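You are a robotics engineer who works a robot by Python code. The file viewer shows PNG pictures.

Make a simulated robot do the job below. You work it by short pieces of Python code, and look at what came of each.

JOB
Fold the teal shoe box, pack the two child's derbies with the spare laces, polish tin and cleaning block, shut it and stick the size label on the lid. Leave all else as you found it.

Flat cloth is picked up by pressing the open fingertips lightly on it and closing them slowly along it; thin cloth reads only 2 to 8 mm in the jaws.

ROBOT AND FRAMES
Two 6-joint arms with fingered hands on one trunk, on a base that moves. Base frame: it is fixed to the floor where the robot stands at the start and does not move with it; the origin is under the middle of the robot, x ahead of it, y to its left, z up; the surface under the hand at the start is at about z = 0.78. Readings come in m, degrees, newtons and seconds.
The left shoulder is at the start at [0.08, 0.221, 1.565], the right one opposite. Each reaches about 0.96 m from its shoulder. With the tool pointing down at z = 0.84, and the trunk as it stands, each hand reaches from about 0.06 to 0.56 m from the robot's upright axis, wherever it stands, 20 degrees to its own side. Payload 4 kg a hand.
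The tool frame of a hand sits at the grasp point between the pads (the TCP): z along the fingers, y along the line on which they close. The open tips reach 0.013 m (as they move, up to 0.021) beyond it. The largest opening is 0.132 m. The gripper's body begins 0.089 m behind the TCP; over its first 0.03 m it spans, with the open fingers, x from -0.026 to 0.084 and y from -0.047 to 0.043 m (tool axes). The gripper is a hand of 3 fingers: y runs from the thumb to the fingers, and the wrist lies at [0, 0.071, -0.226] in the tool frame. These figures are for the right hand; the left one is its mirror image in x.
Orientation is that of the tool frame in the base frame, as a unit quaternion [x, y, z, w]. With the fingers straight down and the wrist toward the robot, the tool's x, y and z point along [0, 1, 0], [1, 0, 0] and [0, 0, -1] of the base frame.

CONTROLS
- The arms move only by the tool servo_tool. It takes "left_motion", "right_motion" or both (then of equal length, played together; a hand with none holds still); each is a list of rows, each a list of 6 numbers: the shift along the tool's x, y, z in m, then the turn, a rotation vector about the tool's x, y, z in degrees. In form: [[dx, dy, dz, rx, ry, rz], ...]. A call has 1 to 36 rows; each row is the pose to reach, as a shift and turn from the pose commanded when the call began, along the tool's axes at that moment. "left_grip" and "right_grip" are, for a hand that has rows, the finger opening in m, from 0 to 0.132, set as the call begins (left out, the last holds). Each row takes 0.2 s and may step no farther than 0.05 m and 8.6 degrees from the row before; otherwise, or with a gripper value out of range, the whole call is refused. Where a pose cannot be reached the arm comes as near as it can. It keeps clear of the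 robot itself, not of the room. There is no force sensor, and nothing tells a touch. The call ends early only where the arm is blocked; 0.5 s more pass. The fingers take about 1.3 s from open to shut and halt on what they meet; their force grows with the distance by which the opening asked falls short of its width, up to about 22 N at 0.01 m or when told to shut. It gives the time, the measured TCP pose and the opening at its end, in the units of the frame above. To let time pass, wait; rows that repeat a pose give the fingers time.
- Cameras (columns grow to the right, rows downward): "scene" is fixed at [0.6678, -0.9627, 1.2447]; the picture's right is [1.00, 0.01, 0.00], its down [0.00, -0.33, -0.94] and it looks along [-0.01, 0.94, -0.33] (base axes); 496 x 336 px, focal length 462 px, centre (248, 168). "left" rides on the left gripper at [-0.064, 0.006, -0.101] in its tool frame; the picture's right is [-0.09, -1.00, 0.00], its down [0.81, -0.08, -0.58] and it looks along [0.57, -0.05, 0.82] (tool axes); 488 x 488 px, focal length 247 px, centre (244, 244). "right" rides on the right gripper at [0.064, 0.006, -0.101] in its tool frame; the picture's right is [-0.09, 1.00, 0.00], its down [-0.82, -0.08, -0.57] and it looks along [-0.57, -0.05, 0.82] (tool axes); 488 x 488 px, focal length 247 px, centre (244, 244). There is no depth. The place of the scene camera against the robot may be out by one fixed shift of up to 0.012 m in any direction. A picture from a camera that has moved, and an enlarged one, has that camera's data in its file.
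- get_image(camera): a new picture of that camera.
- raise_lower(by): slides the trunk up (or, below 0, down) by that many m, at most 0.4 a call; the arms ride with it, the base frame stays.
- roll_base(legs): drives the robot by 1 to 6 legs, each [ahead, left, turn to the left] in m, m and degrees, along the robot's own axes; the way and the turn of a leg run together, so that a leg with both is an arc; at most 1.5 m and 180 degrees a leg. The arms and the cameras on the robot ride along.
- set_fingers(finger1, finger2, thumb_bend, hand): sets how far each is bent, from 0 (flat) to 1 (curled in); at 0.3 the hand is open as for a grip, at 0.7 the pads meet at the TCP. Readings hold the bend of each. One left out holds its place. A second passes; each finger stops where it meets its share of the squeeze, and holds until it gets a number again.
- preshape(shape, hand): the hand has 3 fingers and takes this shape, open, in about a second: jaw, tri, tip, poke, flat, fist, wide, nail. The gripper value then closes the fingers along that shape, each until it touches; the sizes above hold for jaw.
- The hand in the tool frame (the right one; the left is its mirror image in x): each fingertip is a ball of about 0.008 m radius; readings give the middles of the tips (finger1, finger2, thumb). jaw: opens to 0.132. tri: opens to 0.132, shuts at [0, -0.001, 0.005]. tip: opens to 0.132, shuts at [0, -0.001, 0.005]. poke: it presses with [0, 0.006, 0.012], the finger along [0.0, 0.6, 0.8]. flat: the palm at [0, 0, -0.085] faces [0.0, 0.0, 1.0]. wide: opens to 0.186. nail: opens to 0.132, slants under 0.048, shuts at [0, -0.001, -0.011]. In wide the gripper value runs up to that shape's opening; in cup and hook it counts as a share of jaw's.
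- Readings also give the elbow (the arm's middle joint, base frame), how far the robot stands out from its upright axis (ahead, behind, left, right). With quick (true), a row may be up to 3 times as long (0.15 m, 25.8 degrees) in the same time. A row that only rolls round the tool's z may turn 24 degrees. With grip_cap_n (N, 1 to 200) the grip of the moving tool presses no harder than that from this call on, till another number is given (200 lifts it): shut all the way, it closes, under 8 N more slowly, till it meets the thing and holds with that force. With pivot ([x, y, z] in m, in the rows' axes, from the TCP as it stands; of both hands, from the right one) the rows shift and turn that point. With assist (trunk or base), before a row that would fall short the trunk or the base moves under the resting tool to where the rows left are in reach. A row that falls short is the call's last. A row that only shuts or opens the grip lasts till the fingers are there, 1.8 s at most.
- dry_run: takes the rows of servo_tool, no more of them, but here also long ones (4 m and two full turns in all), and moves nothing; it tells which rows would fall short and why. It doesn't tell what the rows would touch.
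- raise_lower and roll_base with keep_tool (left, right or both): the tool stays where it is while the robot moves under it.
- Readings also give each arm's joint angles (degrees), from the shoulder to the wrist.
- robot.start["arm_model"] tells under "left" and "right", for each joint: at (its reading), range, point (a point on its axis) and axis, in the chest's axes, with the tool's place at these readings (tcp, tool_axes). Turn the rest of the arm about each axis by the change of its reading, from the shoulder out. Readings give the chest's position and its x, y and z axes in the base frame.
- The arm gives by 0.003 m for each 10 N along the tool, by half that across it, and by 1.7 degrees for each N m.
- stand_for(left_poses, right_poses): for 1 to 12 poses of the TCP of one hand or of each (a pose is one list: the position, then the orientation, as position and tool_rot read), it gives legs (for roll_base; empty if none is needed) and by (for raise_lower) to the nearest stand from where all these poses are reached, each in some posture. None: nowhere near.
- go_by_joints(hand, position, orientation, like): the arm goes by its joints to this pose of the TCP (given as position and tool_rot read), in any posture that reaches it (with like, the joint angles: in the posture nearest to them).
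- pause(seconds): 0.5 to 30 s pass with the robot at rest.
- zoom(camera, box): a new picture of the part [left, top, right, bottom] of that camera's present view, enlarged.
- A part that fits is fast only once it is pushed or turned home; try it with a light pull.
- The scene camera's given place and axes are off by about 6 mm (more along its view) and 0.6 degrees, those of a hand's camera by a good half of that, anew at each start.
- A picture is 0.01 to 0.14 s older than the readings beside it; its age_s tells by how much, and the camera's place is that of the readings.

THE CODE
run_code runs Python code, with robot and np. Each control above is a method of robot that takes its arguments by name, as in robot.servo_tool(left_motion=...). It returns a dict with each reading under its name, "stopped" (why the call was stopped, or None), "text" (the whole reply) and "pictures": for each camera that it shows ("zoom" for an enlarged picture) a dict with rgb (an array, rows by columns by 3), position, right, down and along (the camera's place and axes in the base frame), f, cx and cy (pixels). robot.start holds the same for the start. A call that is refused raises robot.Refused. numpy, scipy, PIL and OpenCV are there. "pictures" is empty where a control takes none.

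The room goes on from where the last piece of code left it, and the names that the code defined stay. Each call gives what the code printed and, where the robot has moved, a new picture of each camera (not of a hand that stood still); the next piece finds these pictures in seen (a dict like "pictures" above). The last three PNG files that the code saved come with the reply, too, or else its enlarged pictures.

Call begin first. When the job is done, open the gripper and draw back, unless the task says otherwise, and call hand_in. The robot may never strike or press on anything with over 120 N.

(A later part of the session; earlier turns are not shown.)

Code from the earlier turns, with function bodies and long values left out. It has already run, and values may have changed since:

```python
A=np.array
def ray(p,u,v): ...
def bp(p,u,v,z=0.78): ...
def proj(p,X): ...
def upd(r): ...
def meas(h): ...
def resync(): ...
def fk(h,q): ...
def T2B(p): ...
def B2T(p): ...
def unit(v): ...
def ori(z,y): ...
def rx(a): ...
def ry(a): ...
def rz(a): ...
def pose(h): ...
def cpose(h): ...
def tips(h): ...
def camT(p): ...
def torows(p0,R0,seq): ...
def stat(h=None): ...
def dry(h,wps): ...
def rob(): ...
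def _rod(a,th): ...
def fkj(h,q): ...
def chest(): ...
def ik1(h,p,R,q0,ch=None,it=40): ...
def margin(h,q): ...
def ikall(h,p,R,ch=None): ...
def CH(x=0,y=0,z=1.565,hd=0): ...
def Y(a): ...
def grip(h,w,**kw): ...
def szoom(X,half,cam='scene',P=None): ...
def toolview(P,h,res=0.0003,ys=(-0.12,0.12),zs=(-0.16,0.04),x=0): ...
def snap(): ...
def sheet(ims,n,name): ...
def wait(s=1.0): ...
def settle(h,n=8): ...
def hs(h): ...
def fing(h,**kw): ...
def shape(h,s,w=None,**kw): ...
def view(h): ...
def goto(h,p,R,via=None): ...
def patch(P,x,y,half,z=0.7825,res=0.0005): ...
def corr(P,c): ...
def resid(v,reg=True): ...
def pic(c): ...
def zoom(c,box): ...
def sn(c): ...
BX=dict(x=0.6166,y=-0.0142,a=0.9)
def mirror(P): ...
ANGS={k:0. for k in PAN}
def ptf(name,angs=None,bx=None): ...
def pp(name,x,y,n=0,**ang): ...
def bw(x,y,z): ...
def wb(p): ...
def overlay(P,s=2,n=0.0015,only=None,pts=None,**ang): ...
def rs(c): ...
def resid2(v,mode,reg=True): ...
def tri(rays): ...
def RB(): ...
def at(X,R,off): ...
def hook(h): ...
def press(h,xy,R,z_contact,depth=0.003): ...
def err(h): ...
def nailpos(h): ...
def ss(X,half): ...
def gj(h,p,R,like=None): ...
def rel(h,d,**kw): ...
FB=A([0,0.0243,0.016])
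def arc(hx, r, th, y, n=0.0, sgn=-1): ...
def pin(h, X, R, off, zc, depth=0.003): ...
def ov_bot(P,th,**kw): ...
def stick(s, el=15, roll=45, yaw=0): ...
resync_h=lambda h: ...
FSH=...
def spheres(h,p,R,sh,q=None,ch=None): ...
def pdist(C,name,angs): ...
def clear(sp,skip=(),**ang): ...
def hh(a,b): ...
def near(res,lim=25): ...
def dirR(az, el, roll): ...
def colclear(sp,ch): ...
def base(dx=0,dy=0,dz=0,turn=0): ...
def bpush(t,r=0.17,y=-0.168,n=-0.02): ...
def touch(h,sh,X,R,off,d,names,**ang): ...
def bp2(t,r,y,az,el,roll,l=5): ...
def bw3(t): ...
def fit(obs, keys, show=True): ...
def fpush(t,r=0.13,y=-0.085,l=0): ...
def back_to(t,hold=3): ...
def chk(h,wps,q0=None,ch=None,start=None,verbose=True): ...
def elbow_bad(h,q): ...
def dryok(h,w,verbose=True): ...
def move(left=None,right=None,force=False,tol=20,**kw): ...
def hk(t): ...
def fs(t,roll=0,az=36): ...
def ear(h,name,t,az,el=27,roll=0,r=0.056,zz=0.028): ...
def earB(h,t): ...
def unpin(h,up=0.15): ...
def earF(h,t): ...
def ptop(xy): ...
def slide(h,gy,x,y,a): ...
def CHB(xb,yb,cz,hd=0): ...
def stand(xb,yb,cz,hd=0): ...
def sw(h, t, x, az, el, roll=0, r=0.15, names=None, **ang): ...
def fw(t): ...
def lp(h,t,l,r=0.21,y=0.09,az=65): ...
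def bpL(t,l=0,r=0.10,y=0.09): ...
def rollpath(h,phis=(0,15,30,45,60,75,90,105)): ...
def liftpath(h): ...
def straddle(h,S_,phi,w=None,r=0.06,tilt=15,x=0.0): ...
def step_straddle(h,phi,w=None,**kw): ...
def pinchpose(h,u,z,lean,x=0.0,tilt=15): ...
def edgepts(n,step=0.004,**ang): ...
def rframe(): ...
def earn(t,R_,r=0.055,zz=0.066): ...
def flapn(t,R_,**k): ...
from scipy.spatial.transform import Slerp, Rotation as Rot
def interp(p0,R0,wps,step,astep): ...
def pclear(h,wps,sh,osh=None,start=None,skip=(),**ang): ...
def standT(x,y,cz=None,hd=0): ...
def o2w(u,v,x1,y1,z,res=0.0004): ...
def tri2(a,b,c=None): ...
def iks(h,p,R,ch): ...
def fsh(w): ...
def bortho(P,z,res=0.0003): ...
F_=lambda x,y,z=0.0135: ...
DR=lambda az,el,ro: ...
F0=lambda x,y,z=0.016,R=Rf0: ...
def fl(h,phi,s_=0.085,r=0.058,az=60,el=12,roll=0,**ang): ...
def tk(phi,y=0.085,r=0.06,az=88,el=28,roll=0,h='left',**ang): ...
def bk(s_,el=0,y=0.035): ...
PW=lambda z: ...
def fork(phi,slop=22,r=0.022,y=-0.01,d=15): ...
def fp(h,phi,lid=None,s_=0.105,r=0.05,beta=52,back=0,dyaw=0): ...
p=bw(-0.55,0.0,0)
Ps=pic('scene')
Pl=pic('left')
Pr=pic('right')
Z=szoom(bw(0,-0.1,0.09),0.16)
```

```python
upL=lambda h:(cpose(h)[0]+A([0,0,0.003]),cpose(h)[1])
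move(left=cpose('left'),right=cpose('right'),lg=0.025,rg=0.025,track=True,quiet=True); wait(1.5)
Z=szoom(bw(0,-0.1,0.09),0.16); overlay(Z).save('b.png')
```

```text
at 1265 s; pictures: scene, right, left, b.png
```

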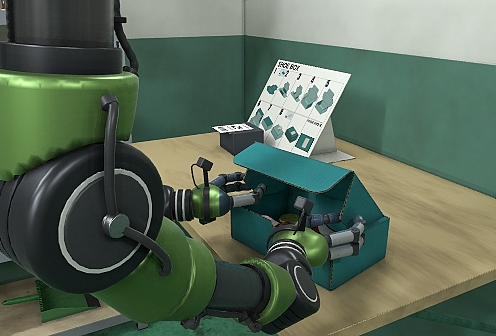

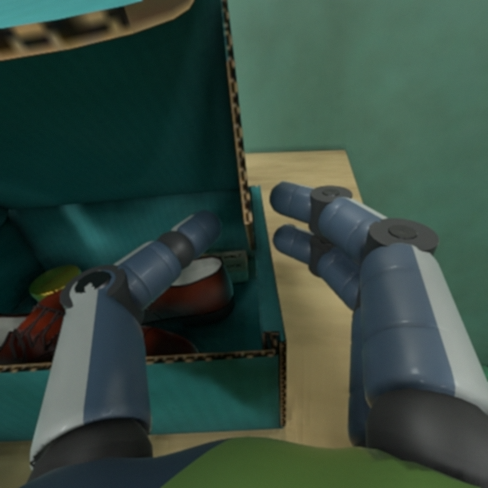

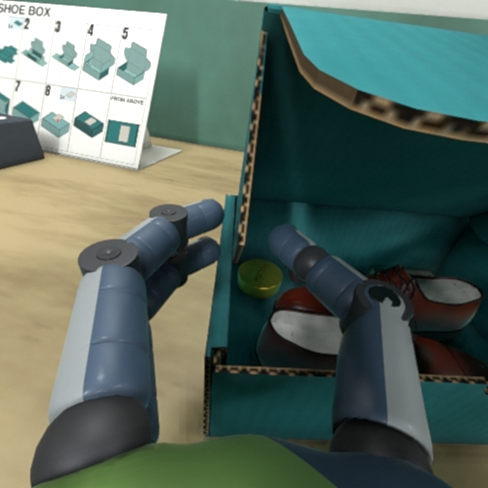

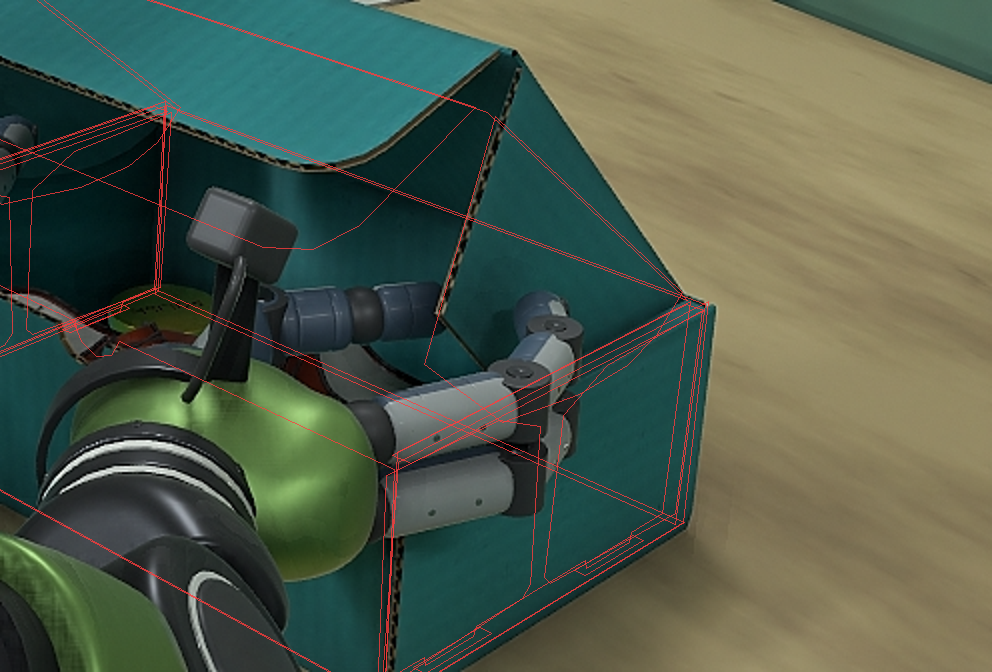

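```python
d=RB().apply([-0.02,0,0.006])
move(left=(pose('left')[0]+d,cpose('left')[1]),right=(pose('right')[0]+d,cpose('right')[1]),step=0.01,quiet=True)
d=RB().apply([-0.08,0,0.0])
move(left=(pose('left')[0]+d,cpose('left')[1]),right=(pose('right')[0]+d,cpose('right')[1]),step=0.02)
Ps=pic('scene');Pl=pic('left'); Pr=pic('right')
ANGS['lid']=43
sheet([overlay(Pl),overlay(Pr)],2,'a.png'); Z=szoom(bw(0,-0.0,0.1),0.2); overlay(Z).save('b.png')
```

```text
left p [ 0.4518 -0.0938  0.8946] err mm [ 0.2 -0.2 -0.2] deg 0.2 z [0.97 0.26 0.02] y [-0.26  0.97  0.  ] w 0.0248 q [-18.8, -26.7, 0.0, 79.4, 148.4, -42.5, -66.1]
right p [ 0.511  -0.3184  0.894 ] err mm [-0.  -0.8 -2.4] deg 0.3 z [0.97 0.26 0.02] y [ 0.26 -0.97  0.  ] w 0.0257 q [-15.4, -26.9, 0.0, 79.7, 142.7, -44.5, -62.2]
at 1268 s; pictures: scene, right, left, a.png, b.png
```

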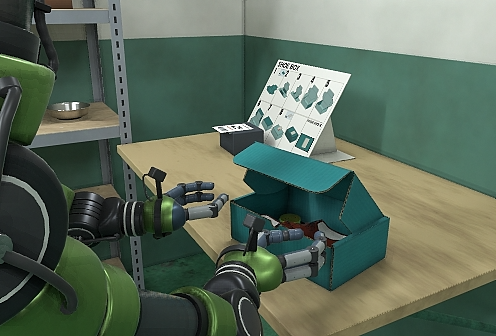

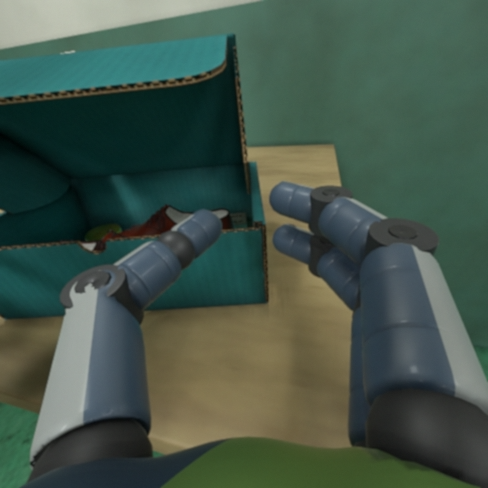

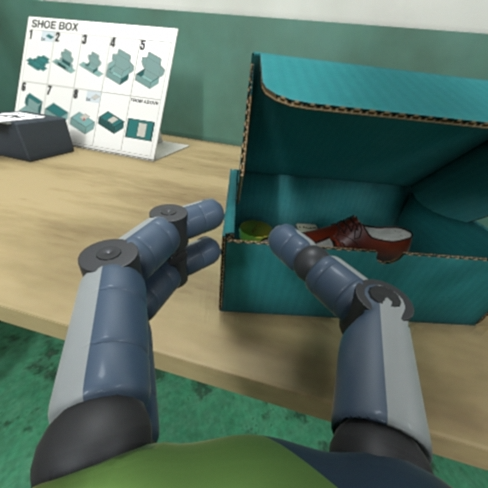

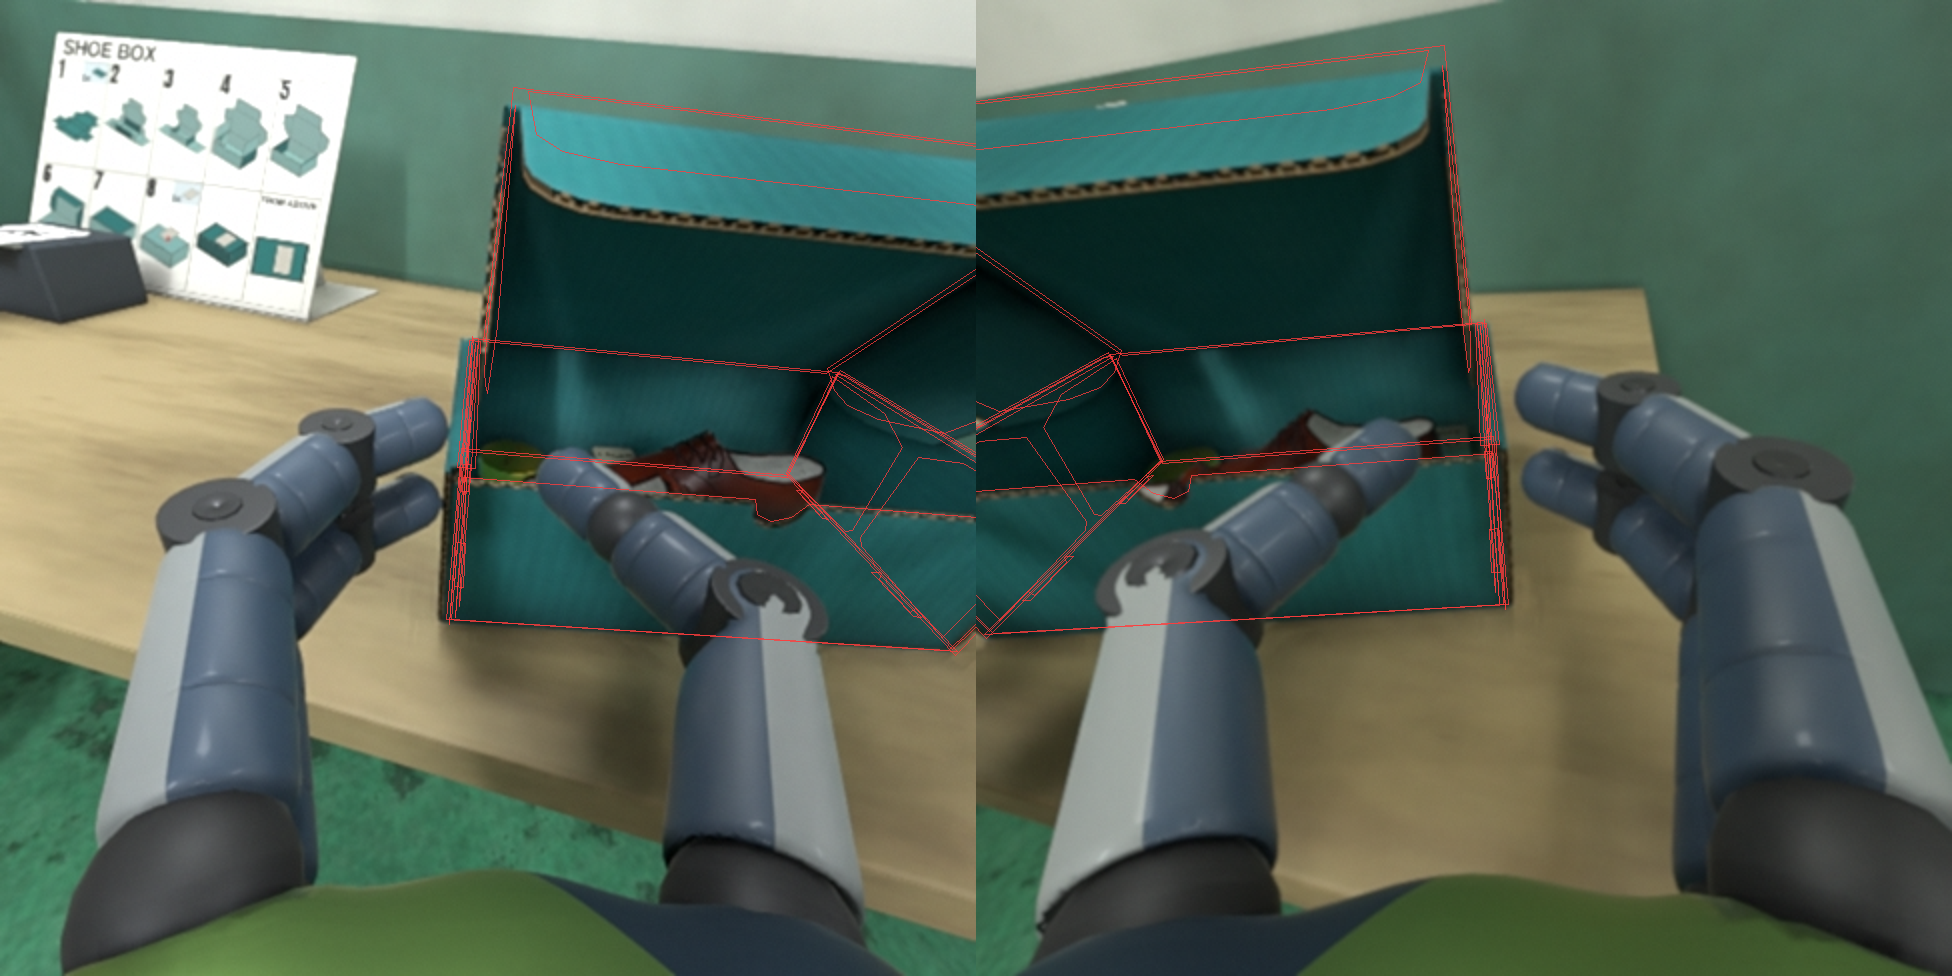

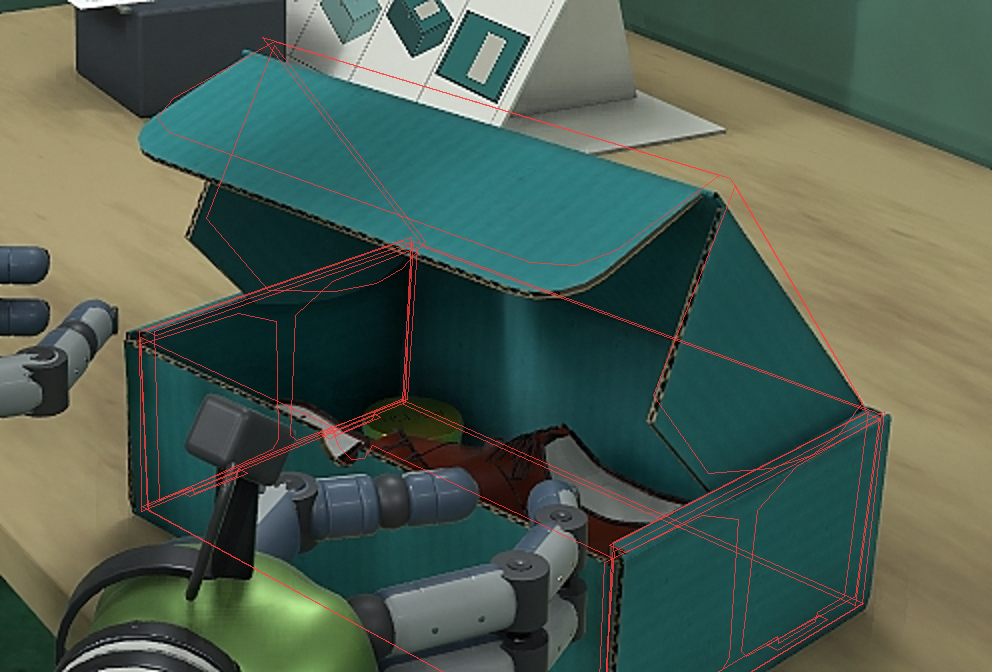

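```python
obs=[(Z,2,(719,194),'lid',(0.325,-0.1175)),(Z,2,(245,49),'lid',(0.325,0.1175)),(Z,2,(127,335),'F',(-0.164,0.129)),(Z,2,(134,511),'bot',(-0.083,0.129)),
(Z,2,(888,415),'B',(0.165,-0.129)),(Z,2,(870,608),'bot',(0.083,-0.129)),(Z,2,(618,550),'F',(-0.164,-0.127)),(Z,2,(532,297),'tuck',(0.402,-0.092)),(Z,2,(652,421),'fR',(0.292,-0.191)),(Z,2,(189,237),'fL',(0.292,0.191)),
(Pl,2,(508,107),'lid',(0.325,0.1175)),(Pl,2,(441,620),'bot',(-0.083,0.129)),(Pl,2,(446,474),'F',(-0.164,0.129)),(Pl,2,(590,210),'tuck',(0.402,0.092)),
(Pr,2,(467,70),'lid',(0.325,-0.1175)),(Pr,2,(535,603),'bot',(-0.083,-0.129)),(Pr,2,(529,450),'F',(-0.164,-0.129)),(Pr,2,(369,163),'tuck',(0.402,-0.092))]
fit(obs,['x','y','a','F','B','lid','tuck','fL','fR'])
print('F top',wb(pp('F',-0.164,0,0)).round(4))
for ld in(46,55,58,60,62,64,66,68,70,75):
    print(ld,'hinge',wb(pp('lid',0.325,0,0,lid=ld))[[0,2]].round(3),[(t,wb(pp('tuck',0.402,0,0,lid=ld,tuck=t))[[0,2]].round(3).tolist()) for t in(65,95,100,105,110)])
```

```text
{'x': 612.3, 'y': -168.2, 'a': 15.6, 'F': 87.9, 'B': 87.9, 'lid': 46.5, 'tuck': 64.2, 'fL': 86.6, 'fR': 89.9} res mm [ 0.4  0.1  1.8  1.4  1.5 -0.2  0.5 -1.4  1.3 -1.4 -1.  -2.8  0.2  2.2 -3.4 -0.9  0.5 -1.2  0.6 -1.2 -0.5 -0.3 -0.8  1.5  0.6  1.2  5.   1.9 -0.9 -1.  -0.3
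  0.3 -0.9 -0.1 -2.2  1. ]
F top [-0.0845  0.      0.0839]
46 hinge [-0.027  0.2  ] [(65, [-0.099, 0.175]), (95, [-0.077, 0.142]), (100, [-0.072, 0.138]), (105, [-0.066, 0.134]), (110, [-0.06, 0.131])]
55 hinge [-0.043  0.181] [(65, [-0.111, 0.145]), (95, [-0.084, 0.116]), (100, [-0.078, 0.113]), (105, [-0.072, 0.11]), (110, [-0.066, 0.108])]
58 hinge [-0.048  0.175] [(65, [-0.114, 0.135]), (95, [-0.085, 0.107]), (100, [-0.079, 0.104]), (105, [-0.073, 0.102]), (110, [-0.067, 0.1])]
60 hinge [-0.051  0.17 ] [(65, [-0.116, 0.128]), (95, [-0.086, 0.101]), (100, [-0.08, 0.099]), (105, [-0.074, 0.096]), (110, [-0.067, 0.095])]
62 hinge [-0.054  0.165] [(65, [-0.117, 0.121]), (95, [-0.087, 0.095]), (100, [-0.08, 0.093]), (105, [-0.074, 0.091]), (110, [-0.067, 0.089])]
64 hinge [-0.057  0.16 ] [(65, [-0.118, 0.114]), (95, [-0.087, 0.089]), (100, [-0.081, 0.087]), (105, [-0.074, 0.085]), (110, [-0.067, 0.084])]
66 hinge [-0.059  0.155] [(65, [-0.119, 0.107]), (95, [-0.087, 0.083]), (100, [-0.081, 0.081]), (105, [-0.074, 0.08]), (110, [-0.067, 0.079])]
68 hinge [-0.062  0.15 ] [(65, [-0.12, 0.1]), (95, [-0.087, 0.077]), (100, [-0.08, 0.075]), (105, [-0.074, 0.074]), (110, [-0.067, 0.073])]
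70 hinge [-0.064  0.145] [(65, [-0.12, 0.093]), (95, [-0.086, 0.071]), (100, [-0.08, 0.07]), (105, [-0.073, 0.069]), (110, [-0.067, 0.068])]
75 hinge [-0.068  0.132] [(65, [-0.12, 0.075]), (95, [-0.085, 0.057]), (100, [-0.078, 0.055]), (105, [-0.071, 0.055]), (110, [-0.065, 0.055])]
at 1268 s; pictures: none, as the robot has not moved
```

```python
def lp(ld,s_=0.065,y=0.005,roll=None,az=-75,el=45,h='left'):
    th=180-ANGS['B']-ld
    R_=Rot.from_rotvec(RB().apply([0,1,0])*np.radians(th if roll is None else roll))*dirR(az,el,0)
    n=ptf('lid',{**ANGS,'lid':ld})[0][:,2]
    return touch(h,'flat',pp('lid',0.165+s_,y,0,lid=ld),R_,FB,n,['lid'],lid=ld)
def tp(ld,ph,r=0.055,y=-0.005,az=12,el=30):
    an={'lid':ld,'tuck':ph}; n=ptf('tuck',{**ANGS,**an})[0][:,2]
    return touch('right','flat',pp('tuck',0.325+r,y,0,**an),dirR(az,el,0),FB,n,['tuck'],**an)
SEQ=[(47,64,0.06),(50,72,0.06),(53,80,0.06),(56,88,0.058),(59,97,0.056),(62,105,0.054),(65,105,0.052),(68,104,0.048),(70,103,0.044)]
print(FB,FSH['flat'])
for ld,ph,r in SEQ:
    L=lp(ld); R_=tp(ld,ph,r); an=dict(lid=ld,tuck=ph)
    sl=spheres('left',*L,'flat'); sr=spheres('right',*R_,'flat')
    print(ld,ph,wb(L[0]).round(3),wb(R_[0]).round(3),'hh',hh(sl,sr))
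    if ld in(47,62,70):
        print('  L',clear(sl,**an),iks('left',*L,None)); print('  R',clear(sr,**an),iks('right',*R_,None))
```

```text
[0.     0.0243 0.016 ] ([(0.03, -0.093), (0.031, -0.042), (0.027, -0.008), (0.0245, 0.016)], [(-0.03, -0.092), (-0.002, -0.048), (0.022, 0.002)])
47 64 [0.036 0.033 0.138] [-0.114 -0.01   0.174] hh (115, 'tip', 'tip')
  L {'finger': (17, 'lid'), 'tip': (0, 'lid'), 'thumb': (8, 'lid'), 'palm': (45, 'lid'), 'cuff': (58, 'lid'), 'cam': (63, 'lid'), 'wrist': (153, 'lid')} []
  R {'finger': (17, 'tuck'), 'tip': (-1, 'tuck'), 'thumb': (8, 'tuck'), 'palm': (98, 'tuck'), 'cuff': (103, 'tuck'), 'cam': (108, 'tuck'), 'wrist': (182, 'tuck')} [([-41, -17, 0, 117, -9, -82, 28], 30, '')]
50 72 [0.033 0.033 0.136] [-0.117 -0.01   0.158] hh (111, 'tip', 'tip')
53 80 [0.03  0.033 0.133] [-0.117 -0.01   0.141] hh (106, 'tip', 'tip')
56 88 [0.028 0.033 0.13 ] [-0.115 -0.01   0.127] hh (100, 'tip', 'tip')
59 97 [0.026 0.033 0.127] [-0.11  -0.01   0.114] hh (93, 'tip', 'tip')
62 105 [0.023 0.033 0.124] [-0.104 -0.01   0.103] hh (86, 'tip', 'tip')
  L {'finger': (17, 'lid'), 'tip': (0, 'lid'), 'thumb': (8, 'lid'), 'palm': (45, 'lid'), 'cuff': (58, 'lid'), 'cam': (63, 'lid'), 'wrist': (153, 'lid')} [([-8, 36, 0, 44, 9, -107, -64], 7, '')]
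  R {'finger': (20, 'tuck'), 'tip': (-1, 'tuck'), 'thumb': (15, 'tuck'), 'palm': (111, 'tuck'), 'cuff': (118, 'F'), 'cam': (123, 'F'), 'wrist': (174, 'tuck')} [([-39, -16, 0, 103, -9, -70, 28], 43, '')]
65 105 [0.021 0.033 0.121] [-0.105 -0.01   0.096] hh (85, 'tip', 'tip')
68 104 [0.02  0.033 0.117] [-0.106 -0.01   0.092] hh (84, 'tip', 'tip')
70 103 [0.019 0.033 0.115] [-0.107 -0.01   0.09 ] hh (83, 'tip', 'tip')
  L {'finger': (17, 'lid'), 'tip': (0, 'lid'), 'thumb': (8, 'lid'), 'palm': (45, 'lid'), 'cuff': (58, 'lid'), 'cam': (63, 'lid'), 'wrist': (153, 'lid')} [([-8, 28, 0, 57, 8, -105, -64], 10, '')]
  R {'finger': (19, 'tuck'), 'tip': (-1, 'tuck'), 'thumb': (15, 'tuck'), 'palm': (108, 'tuck'), 'cuff': (114, 'F'), 'cam': (120, 'F'), 'wrist': (172, 'tuck')} [([-40, -16, 0, 101, -10, -68, 29], 45, '')]
at 1268 s; pictures: none, as the robot has not moved
```

```python
for az,el,roll in[(-75,35,20),(-75,35,10),(-70,40,10),(-80,35,20),(-85,35,25),(-65,45,10),(-75,45,15),(-80,30,25)]:
    out=[]
    for ld in(47,62,90):
        L=lp(ld,az=az,el=el,roll=roll if ld<80 else 0); c=clear(spheres('left',*L,'flat'),lid=ld,tuck=64 if ld==47 else 100)
        out.append((ld,c['thumb'][0],c['finger'][0],c['cam'][0],c['palm'][0],[m for q,m,e in iks('left',*L,None) if not e],[m for q,m,e in iks('left',*L,CHB(-0.5,0.12,1.52)) if not e]))
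    print(az,el,roll,out)
print([iks('right',*tp(ld,ph,r),CHB(-0.5,0.12,1.52)) for ld,ph,r in SEQ[::4]])
```

```text
-75 35 20 [(47, 4, 10, 8, 10, [14, 0], [23, 2]), (62, 7, 13, 30, 20, [15, 0], [25, 3]), (90, 5, 14, 42, 23, [35], [45])]
-75 35 10 [(47, 6, 14, 0, 10, [20], [29]), (62, 7, 12, 16, 14, [22], [31]), (90, 5, 14, 42, 23, [35], [45])]
-70 40 10 [(47, 2, 9, 7, 5, [17], [25]), (62, 8, 12, 25, 18, [18], [27]), (90, 6, 15, 51, 32, [31], [40])]
-80 35 20 [(47, 9, 11, 9, 17, [15, 0], [24, 3]), (62, 7, 13, 31, 23, [16, 0], [26, 3]), (90, 5, 14, 42, 23, [34], [44])]
-85 35 25 [(47, 9, 13, 19, 23, [16, 1], [25, 5]), (62, 6, 14, 39, 26, [17, 1], [26, 5]), (90, 5, 14, 42, 23, [34], [44])]
-65 45 10 [(47, 6, 10, 17, 7, [13], [20]), (62, 8, 13, 34, 25, [14], [22]), (90, 7, 16, 60, 42, [27], [35])]
-75 45 15 [(47, 10, 12, 19, 25, [11], [19]), (62, 9, 15, 41, 37, [12], [20]), (90, 7, 17, 60, 43, [28], [36])]
-80 30 25 [(47, 1, 11, 7, 11, [16, 5], [25, 8]), (62, 3, 12, 28, 15, [16, 5], [27, 9]), (90, 3, 12, 32, 12, [37, 3], [49, 3])]
[[([-21, -34, 0, 120, -3, -67, 10], 26, '')], [([-20, -31, 0, 108, -3, -58, 10], 35, '')], [([-20, -29, 0, 103, -3, -55, 10], 36, '')]]
at 1268 s; pictures: none, as the robot has not moved
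```

```python
L1=(bw(-0.14,0.21,0.17),dirR(-25,15,45)); R1=(bw(-0.17,-0.17,0.17),dirR(10,15,-45))
L2=(bw(-0.10,0.20,0.22),dirR(-60,30,15)); R2=(bw(-0.19,-0.15,0.2),dirR(12,22,0))
chk('left',[L1,L2]); chk('right',[R1,R2])
pclear('left',[L1,L2],fsh(0.025)); pclear('right',[R1,R2],fsh(0.025))
move(left=L1,right=R1,quiet=True); move(left=L2,right=R2)
shape('left','flat'); shape('right','flat')
p=bw(-0.51,0.12,0); standT(p[0],p[1],1.52,BX['a'])
print(wb(pose('left')[0]),wb(pose('right')[0]))
```

```text
left FAIL wp 0 at [ 0.4395 -0.0577  0.9168] q [ 18. -30.   0.  94.  87. -64. -35.] jump 10 elbow
right FAIL wp 0 at [ 0.4998 -0.3579  0.9313] q [ 13. -37.   0. 106.  72. -55. -26.] jump 8 elbow
 wp 0 (48, 'SL', 'tip') 
 wp 1 (83, 'tuck', 'tip') 
 wp 0 (54, 'SR', 'tip') 
 wp 1 (83, 'tuck', 'tip') 
left FAIL wp 0 at [ 0.4395 -0.0577  0.9168] q [ 18. -30.   0.  94.  87. -64. -35.] jump 10 elbow
Traceback (most recent call last):
  File "code233", line 5, in <module>
    move(left=L1,right=R1,quiet=True); move(left=L2,right=R2)
    ~~~~^^^^^^^^^^^^^^^^^^^^^^^^^^^^^
  File "code71", line 17, in move
    chk(h,w); raise RuntimeError('path not reachable')
              ^^^^^^^^^^^^^^^^^^^^^^^^^^^^^^^^^^^^^^^^
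RuntimeError: path not reachable
at 1268 s; pictures: none, as the robot has not moved
```

```python
p=bw(-0.68,0.0,0); standT(p[0],p[1],1.52,BX['a'])
print(wb(pose('left')[0]),wb(pose('right')[0]))
L1=(bw(-0.18,0.15,0.2),dirR(-25,15,45)); R1=(bw(-0.2,-0.15,0.2),dirR(10,15,-45))
L2=(bw(-0.20,0.17,0.24),dirR(-60,30,15)); R2=(bw(-0.28,-0.15,0.2),dirR(12,22,0))
ok=chk('left',[L1,L2])[0]&chk('right',[R1,R2])[0]
if ok:
    move(left=L1,right=R1,quiet=True); move(left=L2,right=R2)
    shape('left','flat'); shape('right','flat')
```

```text
None
None
robot T [-0.0472 -0.3506] 15.7 chest z 1.5184
[-0.2707  0.1168  0.1544] [-0.2721 -0.1167  0.157 ]
left ok margin 7 [  15.   -3.    0.  107.   24. -108.  -59.]
right ok margin 26 [-12. -35.   0. 121.  -0. -58.   0.]
left p [ 0.374  -0.0599  1.0193] err mm [-0.  -1.8 -0.7] deg 0.4 z [ 0.62 -0.6  -0.5 ] y [ 0.53 -0.16  0.84] w 0.0248 q [15.5, -4.0, 0.0, 108.8, 23.5, -107.7, -59.3]
right p [ 0.3818 -0.3889  0.9834] err mm [-1.1 -1.1  3.4] deg 0.6 z [ 0.82  0.43 -0.37] y [0.32 0.18 0.93] w 0.0257 q [-11.9, -36.7, 0.0, 122.3, -0.1, -57.2, -0.5]
left [[-0.0123, 0.0238, 0.0157], [0.0121, 0.0238, 0.0161], [-0.0011, 0.0219, 0.0016]] [0.56, 0.56, 0.0] 0.0003
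right [[0.0114, 0.0222, 0.0159], [-0.0116, 0.0225, 0.0156], [-0.0003, 0.0217, 0.002]] [0.56, 0.56, 0.0] 0.0
at 1279 s; pictures: scene, right, left
```

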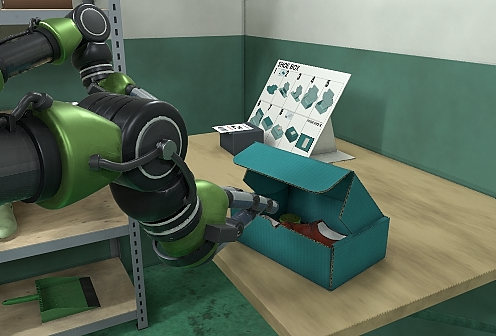

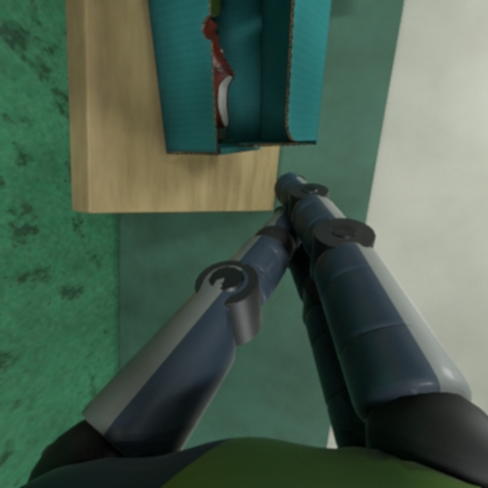

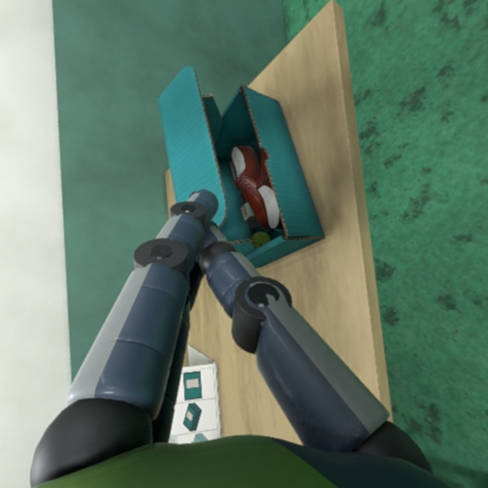

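```python
move(right=(bw(-0.28,-0.15,0.25),dirR(12,24,0)),quiet=True)
p=bw(-0.53,0.12,0); standT(p[0],p[1],1.52,BX['a'])
print(wb(pose('left')[0]),wb(pose('right')[0]))
LP=lambda ld,s_=0.065,roll=22,y=0.005:lp(ld,s_=s_,y=y,az=-80,el=42,roll=roll)
def offn(w,name,d,**an): return (w[0]-ptf(name,{**ANGS,**an})[0][:,2]*d,w[1])
Lh=offn(LP(46.5),'lid',0.02); Lm=(bw(0.07,0.15,0.23),Lh[1])
Rh=offn(tp(46.5,64,0.06),'tuck',0.02)
pclear('left',[Lm,Lh],'flat','flat'); pclear('right',[Rh],'flat','flat')
chk('left',[Lm,Lh]); chk('right',[Rh])
```

```text
None
robot T [ 0.0702 -0.1924] 15.900000000000002 chest z 1.5188
[-0.0456  0.2887  0.2404] [-0.1265 -0.0294  0.2474]
 wp 0 (79, 'lid', 'tip') (202, 'tip', 'tip')
 wp 1 (19, 'lid', 'tip') (130, 'cam', 'tip')
 wp 0 (19, 'tuck', 'tip') (251, 'tip', 'tip')
left ok margin 1 [-19.  43.   0.  29.  14. -89. -62.]
right ok margin 20 [-18. -31.   0. 122.  -2. -72.   6.]
at 1282 s; pictures: scene, right, left
```

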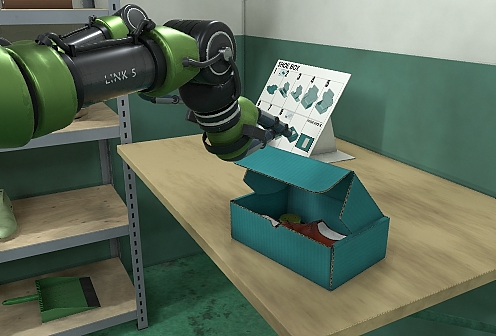

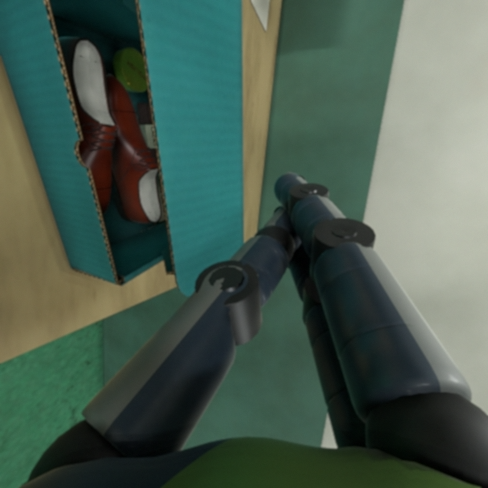

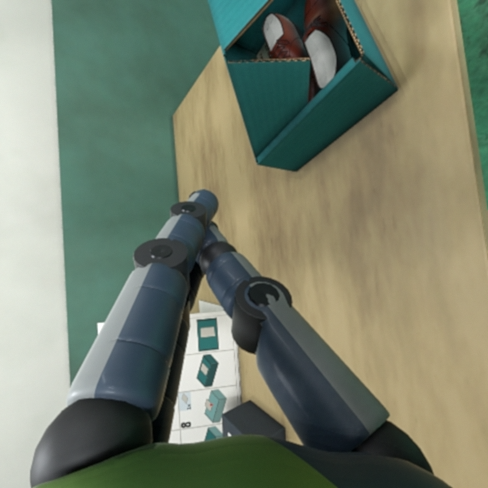

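```python
p=bw(-0.495,0.12,0); standT(p[0],p[1],None,BX['a'])
Lm=(bw(0.055,0.13,0.2),Lh[1])
pclear('left',[Lm,Lh],'flat','flat'); chk('left',[Lm,Lh]); chk('right',[Rh])
move(left=Lm,quiet=True); move(left=Lh,right=Rh,step=0.02)
Ps=pic('scene');Pl=pic('left'); Pr=pic('right')
sheet([overlay(Pl),overlay(Pr)],2,'a.png'); Z=szoom(bw(0,-0.0,0.1),0.2); overlay(Z).save('b.png')
```

```text
None
robot T [ 0.1    -0.1925] 16.000000000000004 chest z 1.5176
 wp 0 (54, 'lid', 'tip') (159, 'tip', 'tip')
 wp 1 (19, 'lid', 'tip') (108, 'cam', 'tip')
left ok margin 2 [-20.  32.   0.  49.  14. -97. -59.]
right ok margin 18 [-23. -36.   0. 125.  -4. -70.  12.]
left p [ 0.6562 -0.1204  0.9313] err mm [-0.6  1.5  1.8] deg 0.4 z [ 0.08 -0.74 -0.67] y [ 0.55 -0.53  0.65] w 0.0003 q [-19.7, 31.2, 0.0, 50.2, 14.4, -97.8, -59.1]
right p [ 0.5014 -0.2111  0.9753] err mm [ 1.  -0.9  0.7] deg 0.3 z [ 0.77  0.4  -0.5 ] y [0.44 0.23 0.87] w 0.0 q [-23.2, -36.0, 0.0, 125.2, -4.5, -69.5, 12.4]
at 1287 s; pictures: scene, right, left, a.png, b.png
```

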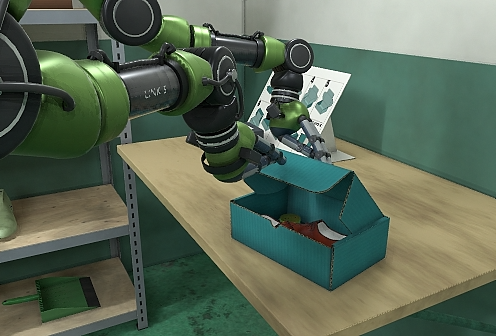

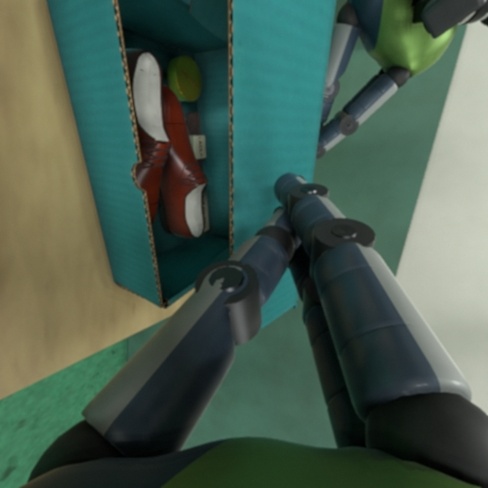

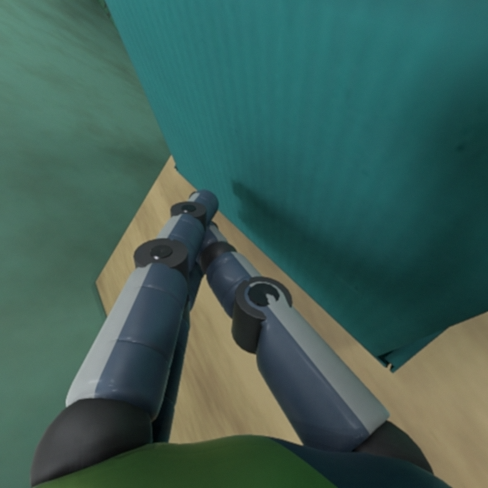

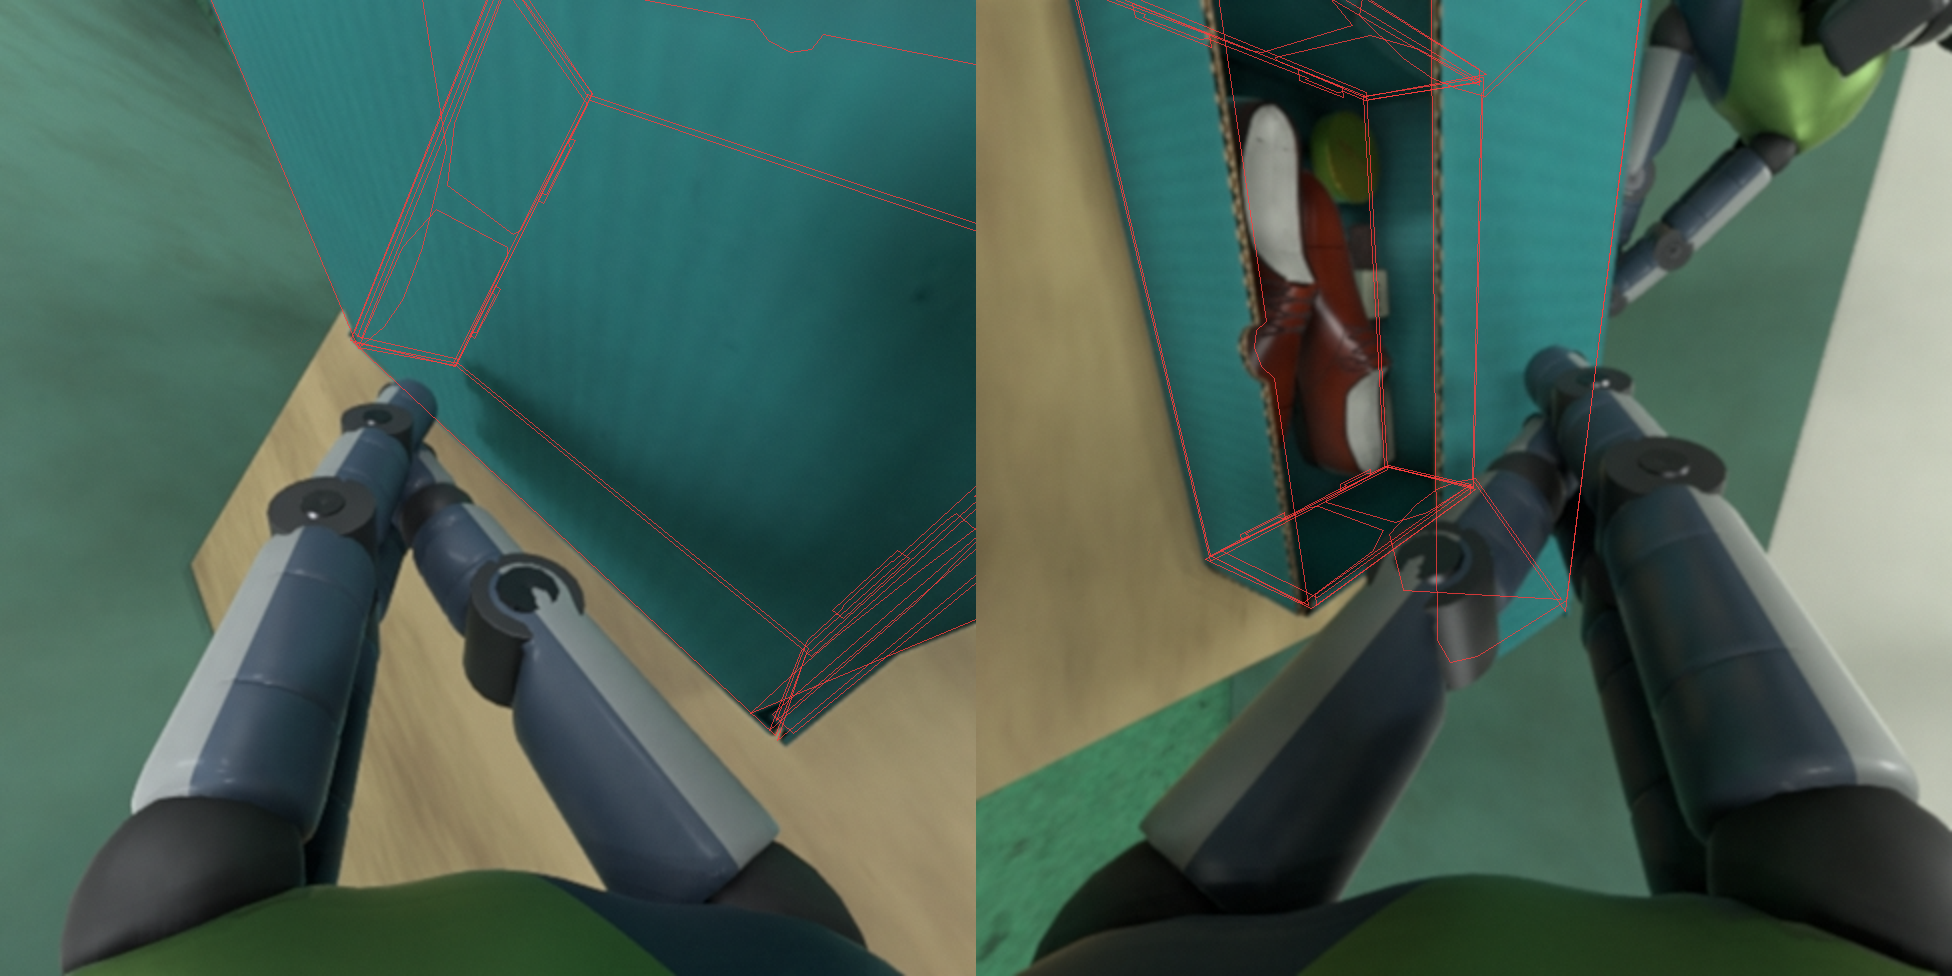

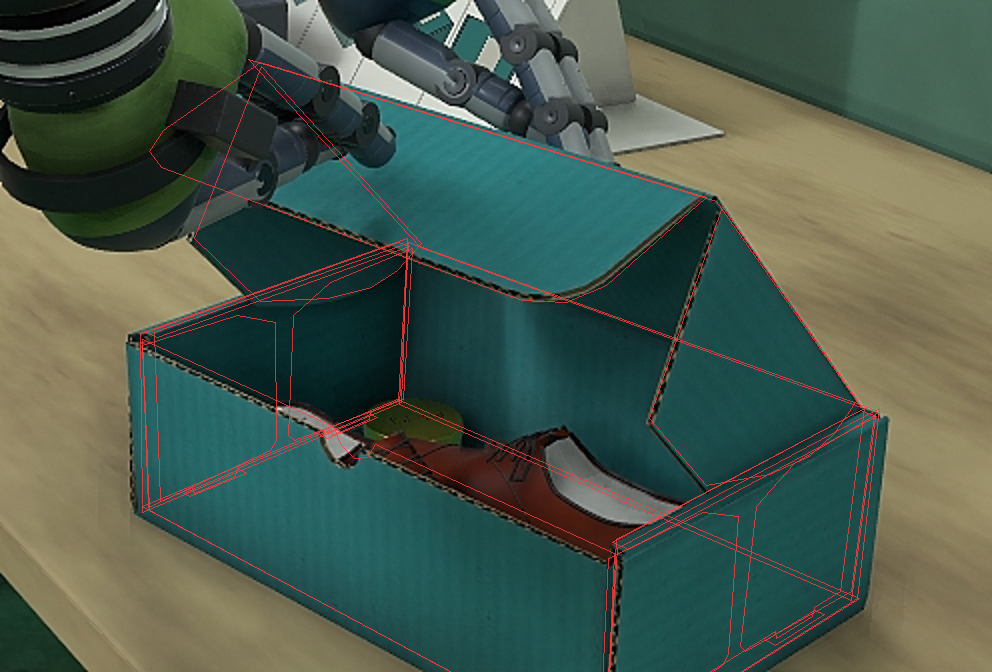

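```python
first=True
for ld,ph,r in SEQ[:4]:
    move(left=LP(ld),right=tp(ld,ph,r),track=not first,step=0.005,quiet=True); first=False; print(ld,ph,err('left').round(1),err('right').round(1))
ANGS['lid']=56; ANGS['tuck']=88
Pr=pic('right'); overlay(Pr).save('a.png'); Z=szoom(bw(0,-0.0,0.1),0.2); overlay(Z).save('b.png')
```

```text
47 64 [-0.3 -2.4  0.8] [-1.   1.9 -0.8]
50 72 [ 0.8 -2.2  1.3] [-2.3  3.4 -0. ]
53 80 [-0.7 -1.   2.5] [-1.6  1.6 -0.2]
56 88 [-0.   0.6  1.1] [-1.8  1.9  0.3]
at 1293 s; pictures: scene, right, left, a.png, b.png
```

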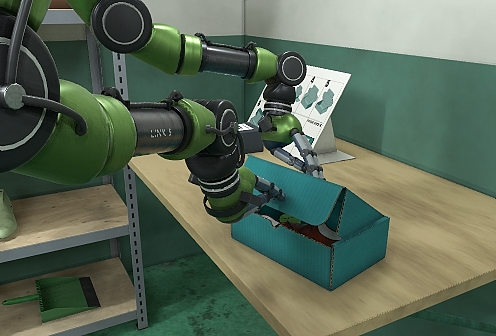

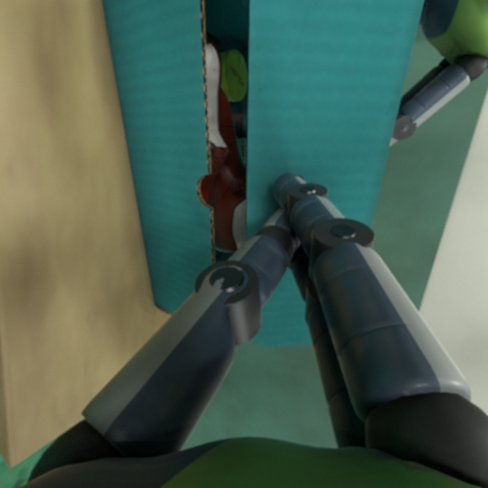

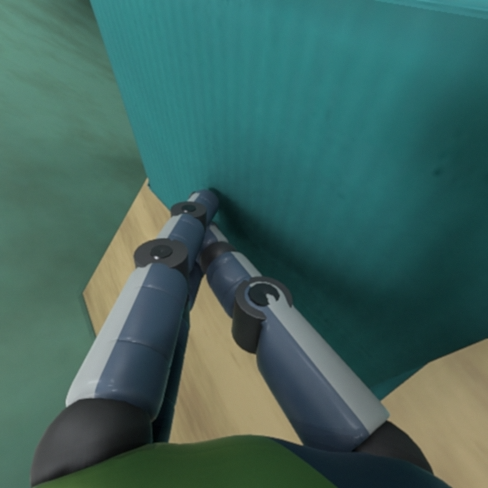

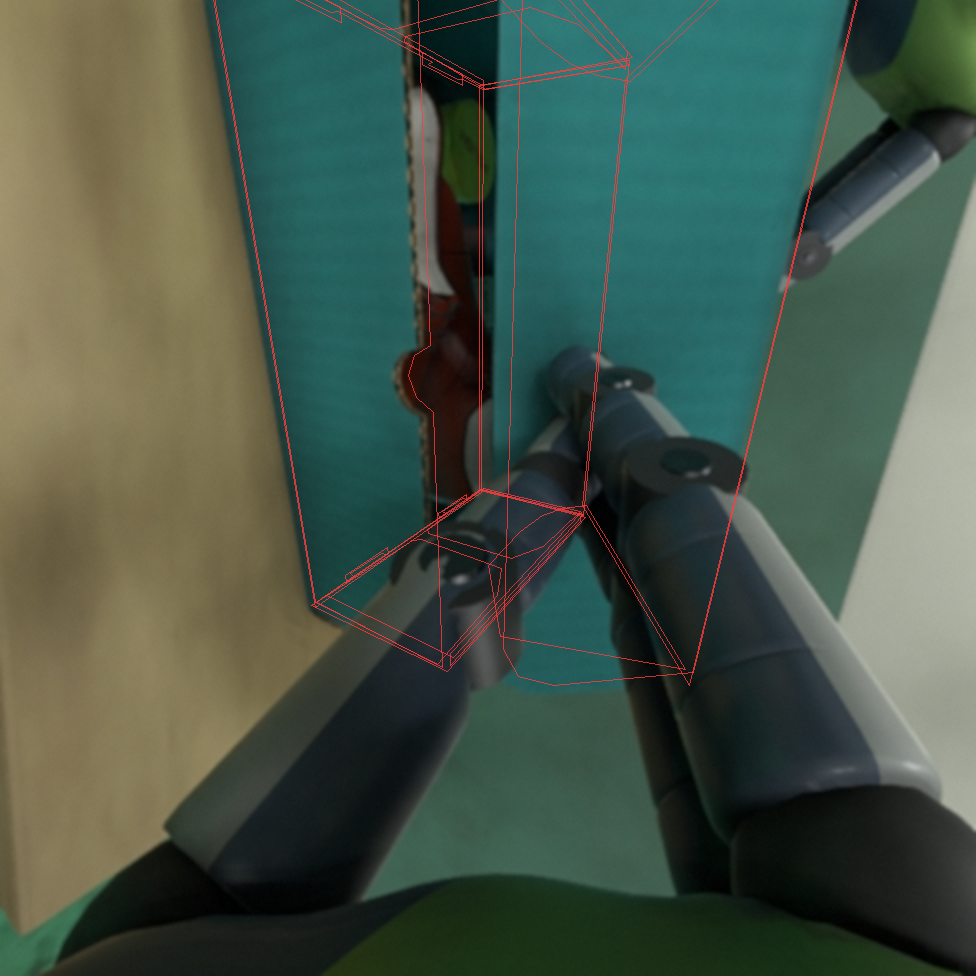

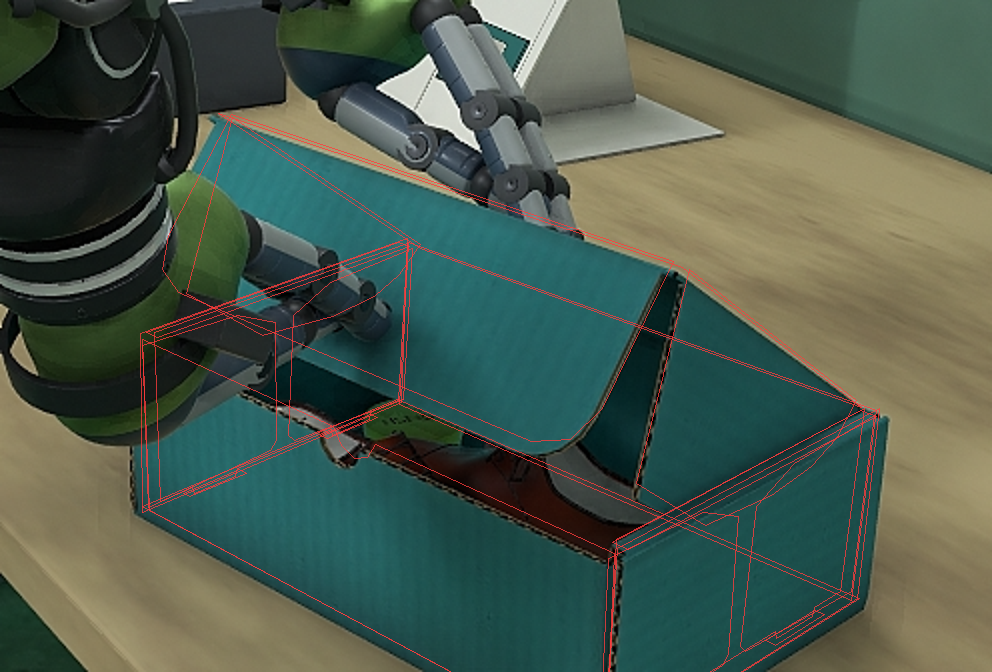

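```python
for ld,ph,r in [(58.5,97,0.056),(61,105,0.054)]:
    move(left=LP(ld-1),right=tp(ld,ph,r),track=True,step=0.004,quiet=True); print(ld,ph,err('left').round(1),err('right').round(1))
ANGS['lid']=61; ANGS['tuck']=105
Pr=pic('right'); overlay(Pr).save('a.png'); Z=szoom(bw(-0.03,-0.06,0.1),0.12); overlay(Z).save('b.png')
```

```text
58.5 97 [ 0.7 -1.6  0.2] [-1.2  0.8  1.2]
61 105 [ 0.  -0.1  1.8] [-0.7  1.  -0.1]
at 1295 s; pictures: scene, right, a.png, b.png
```

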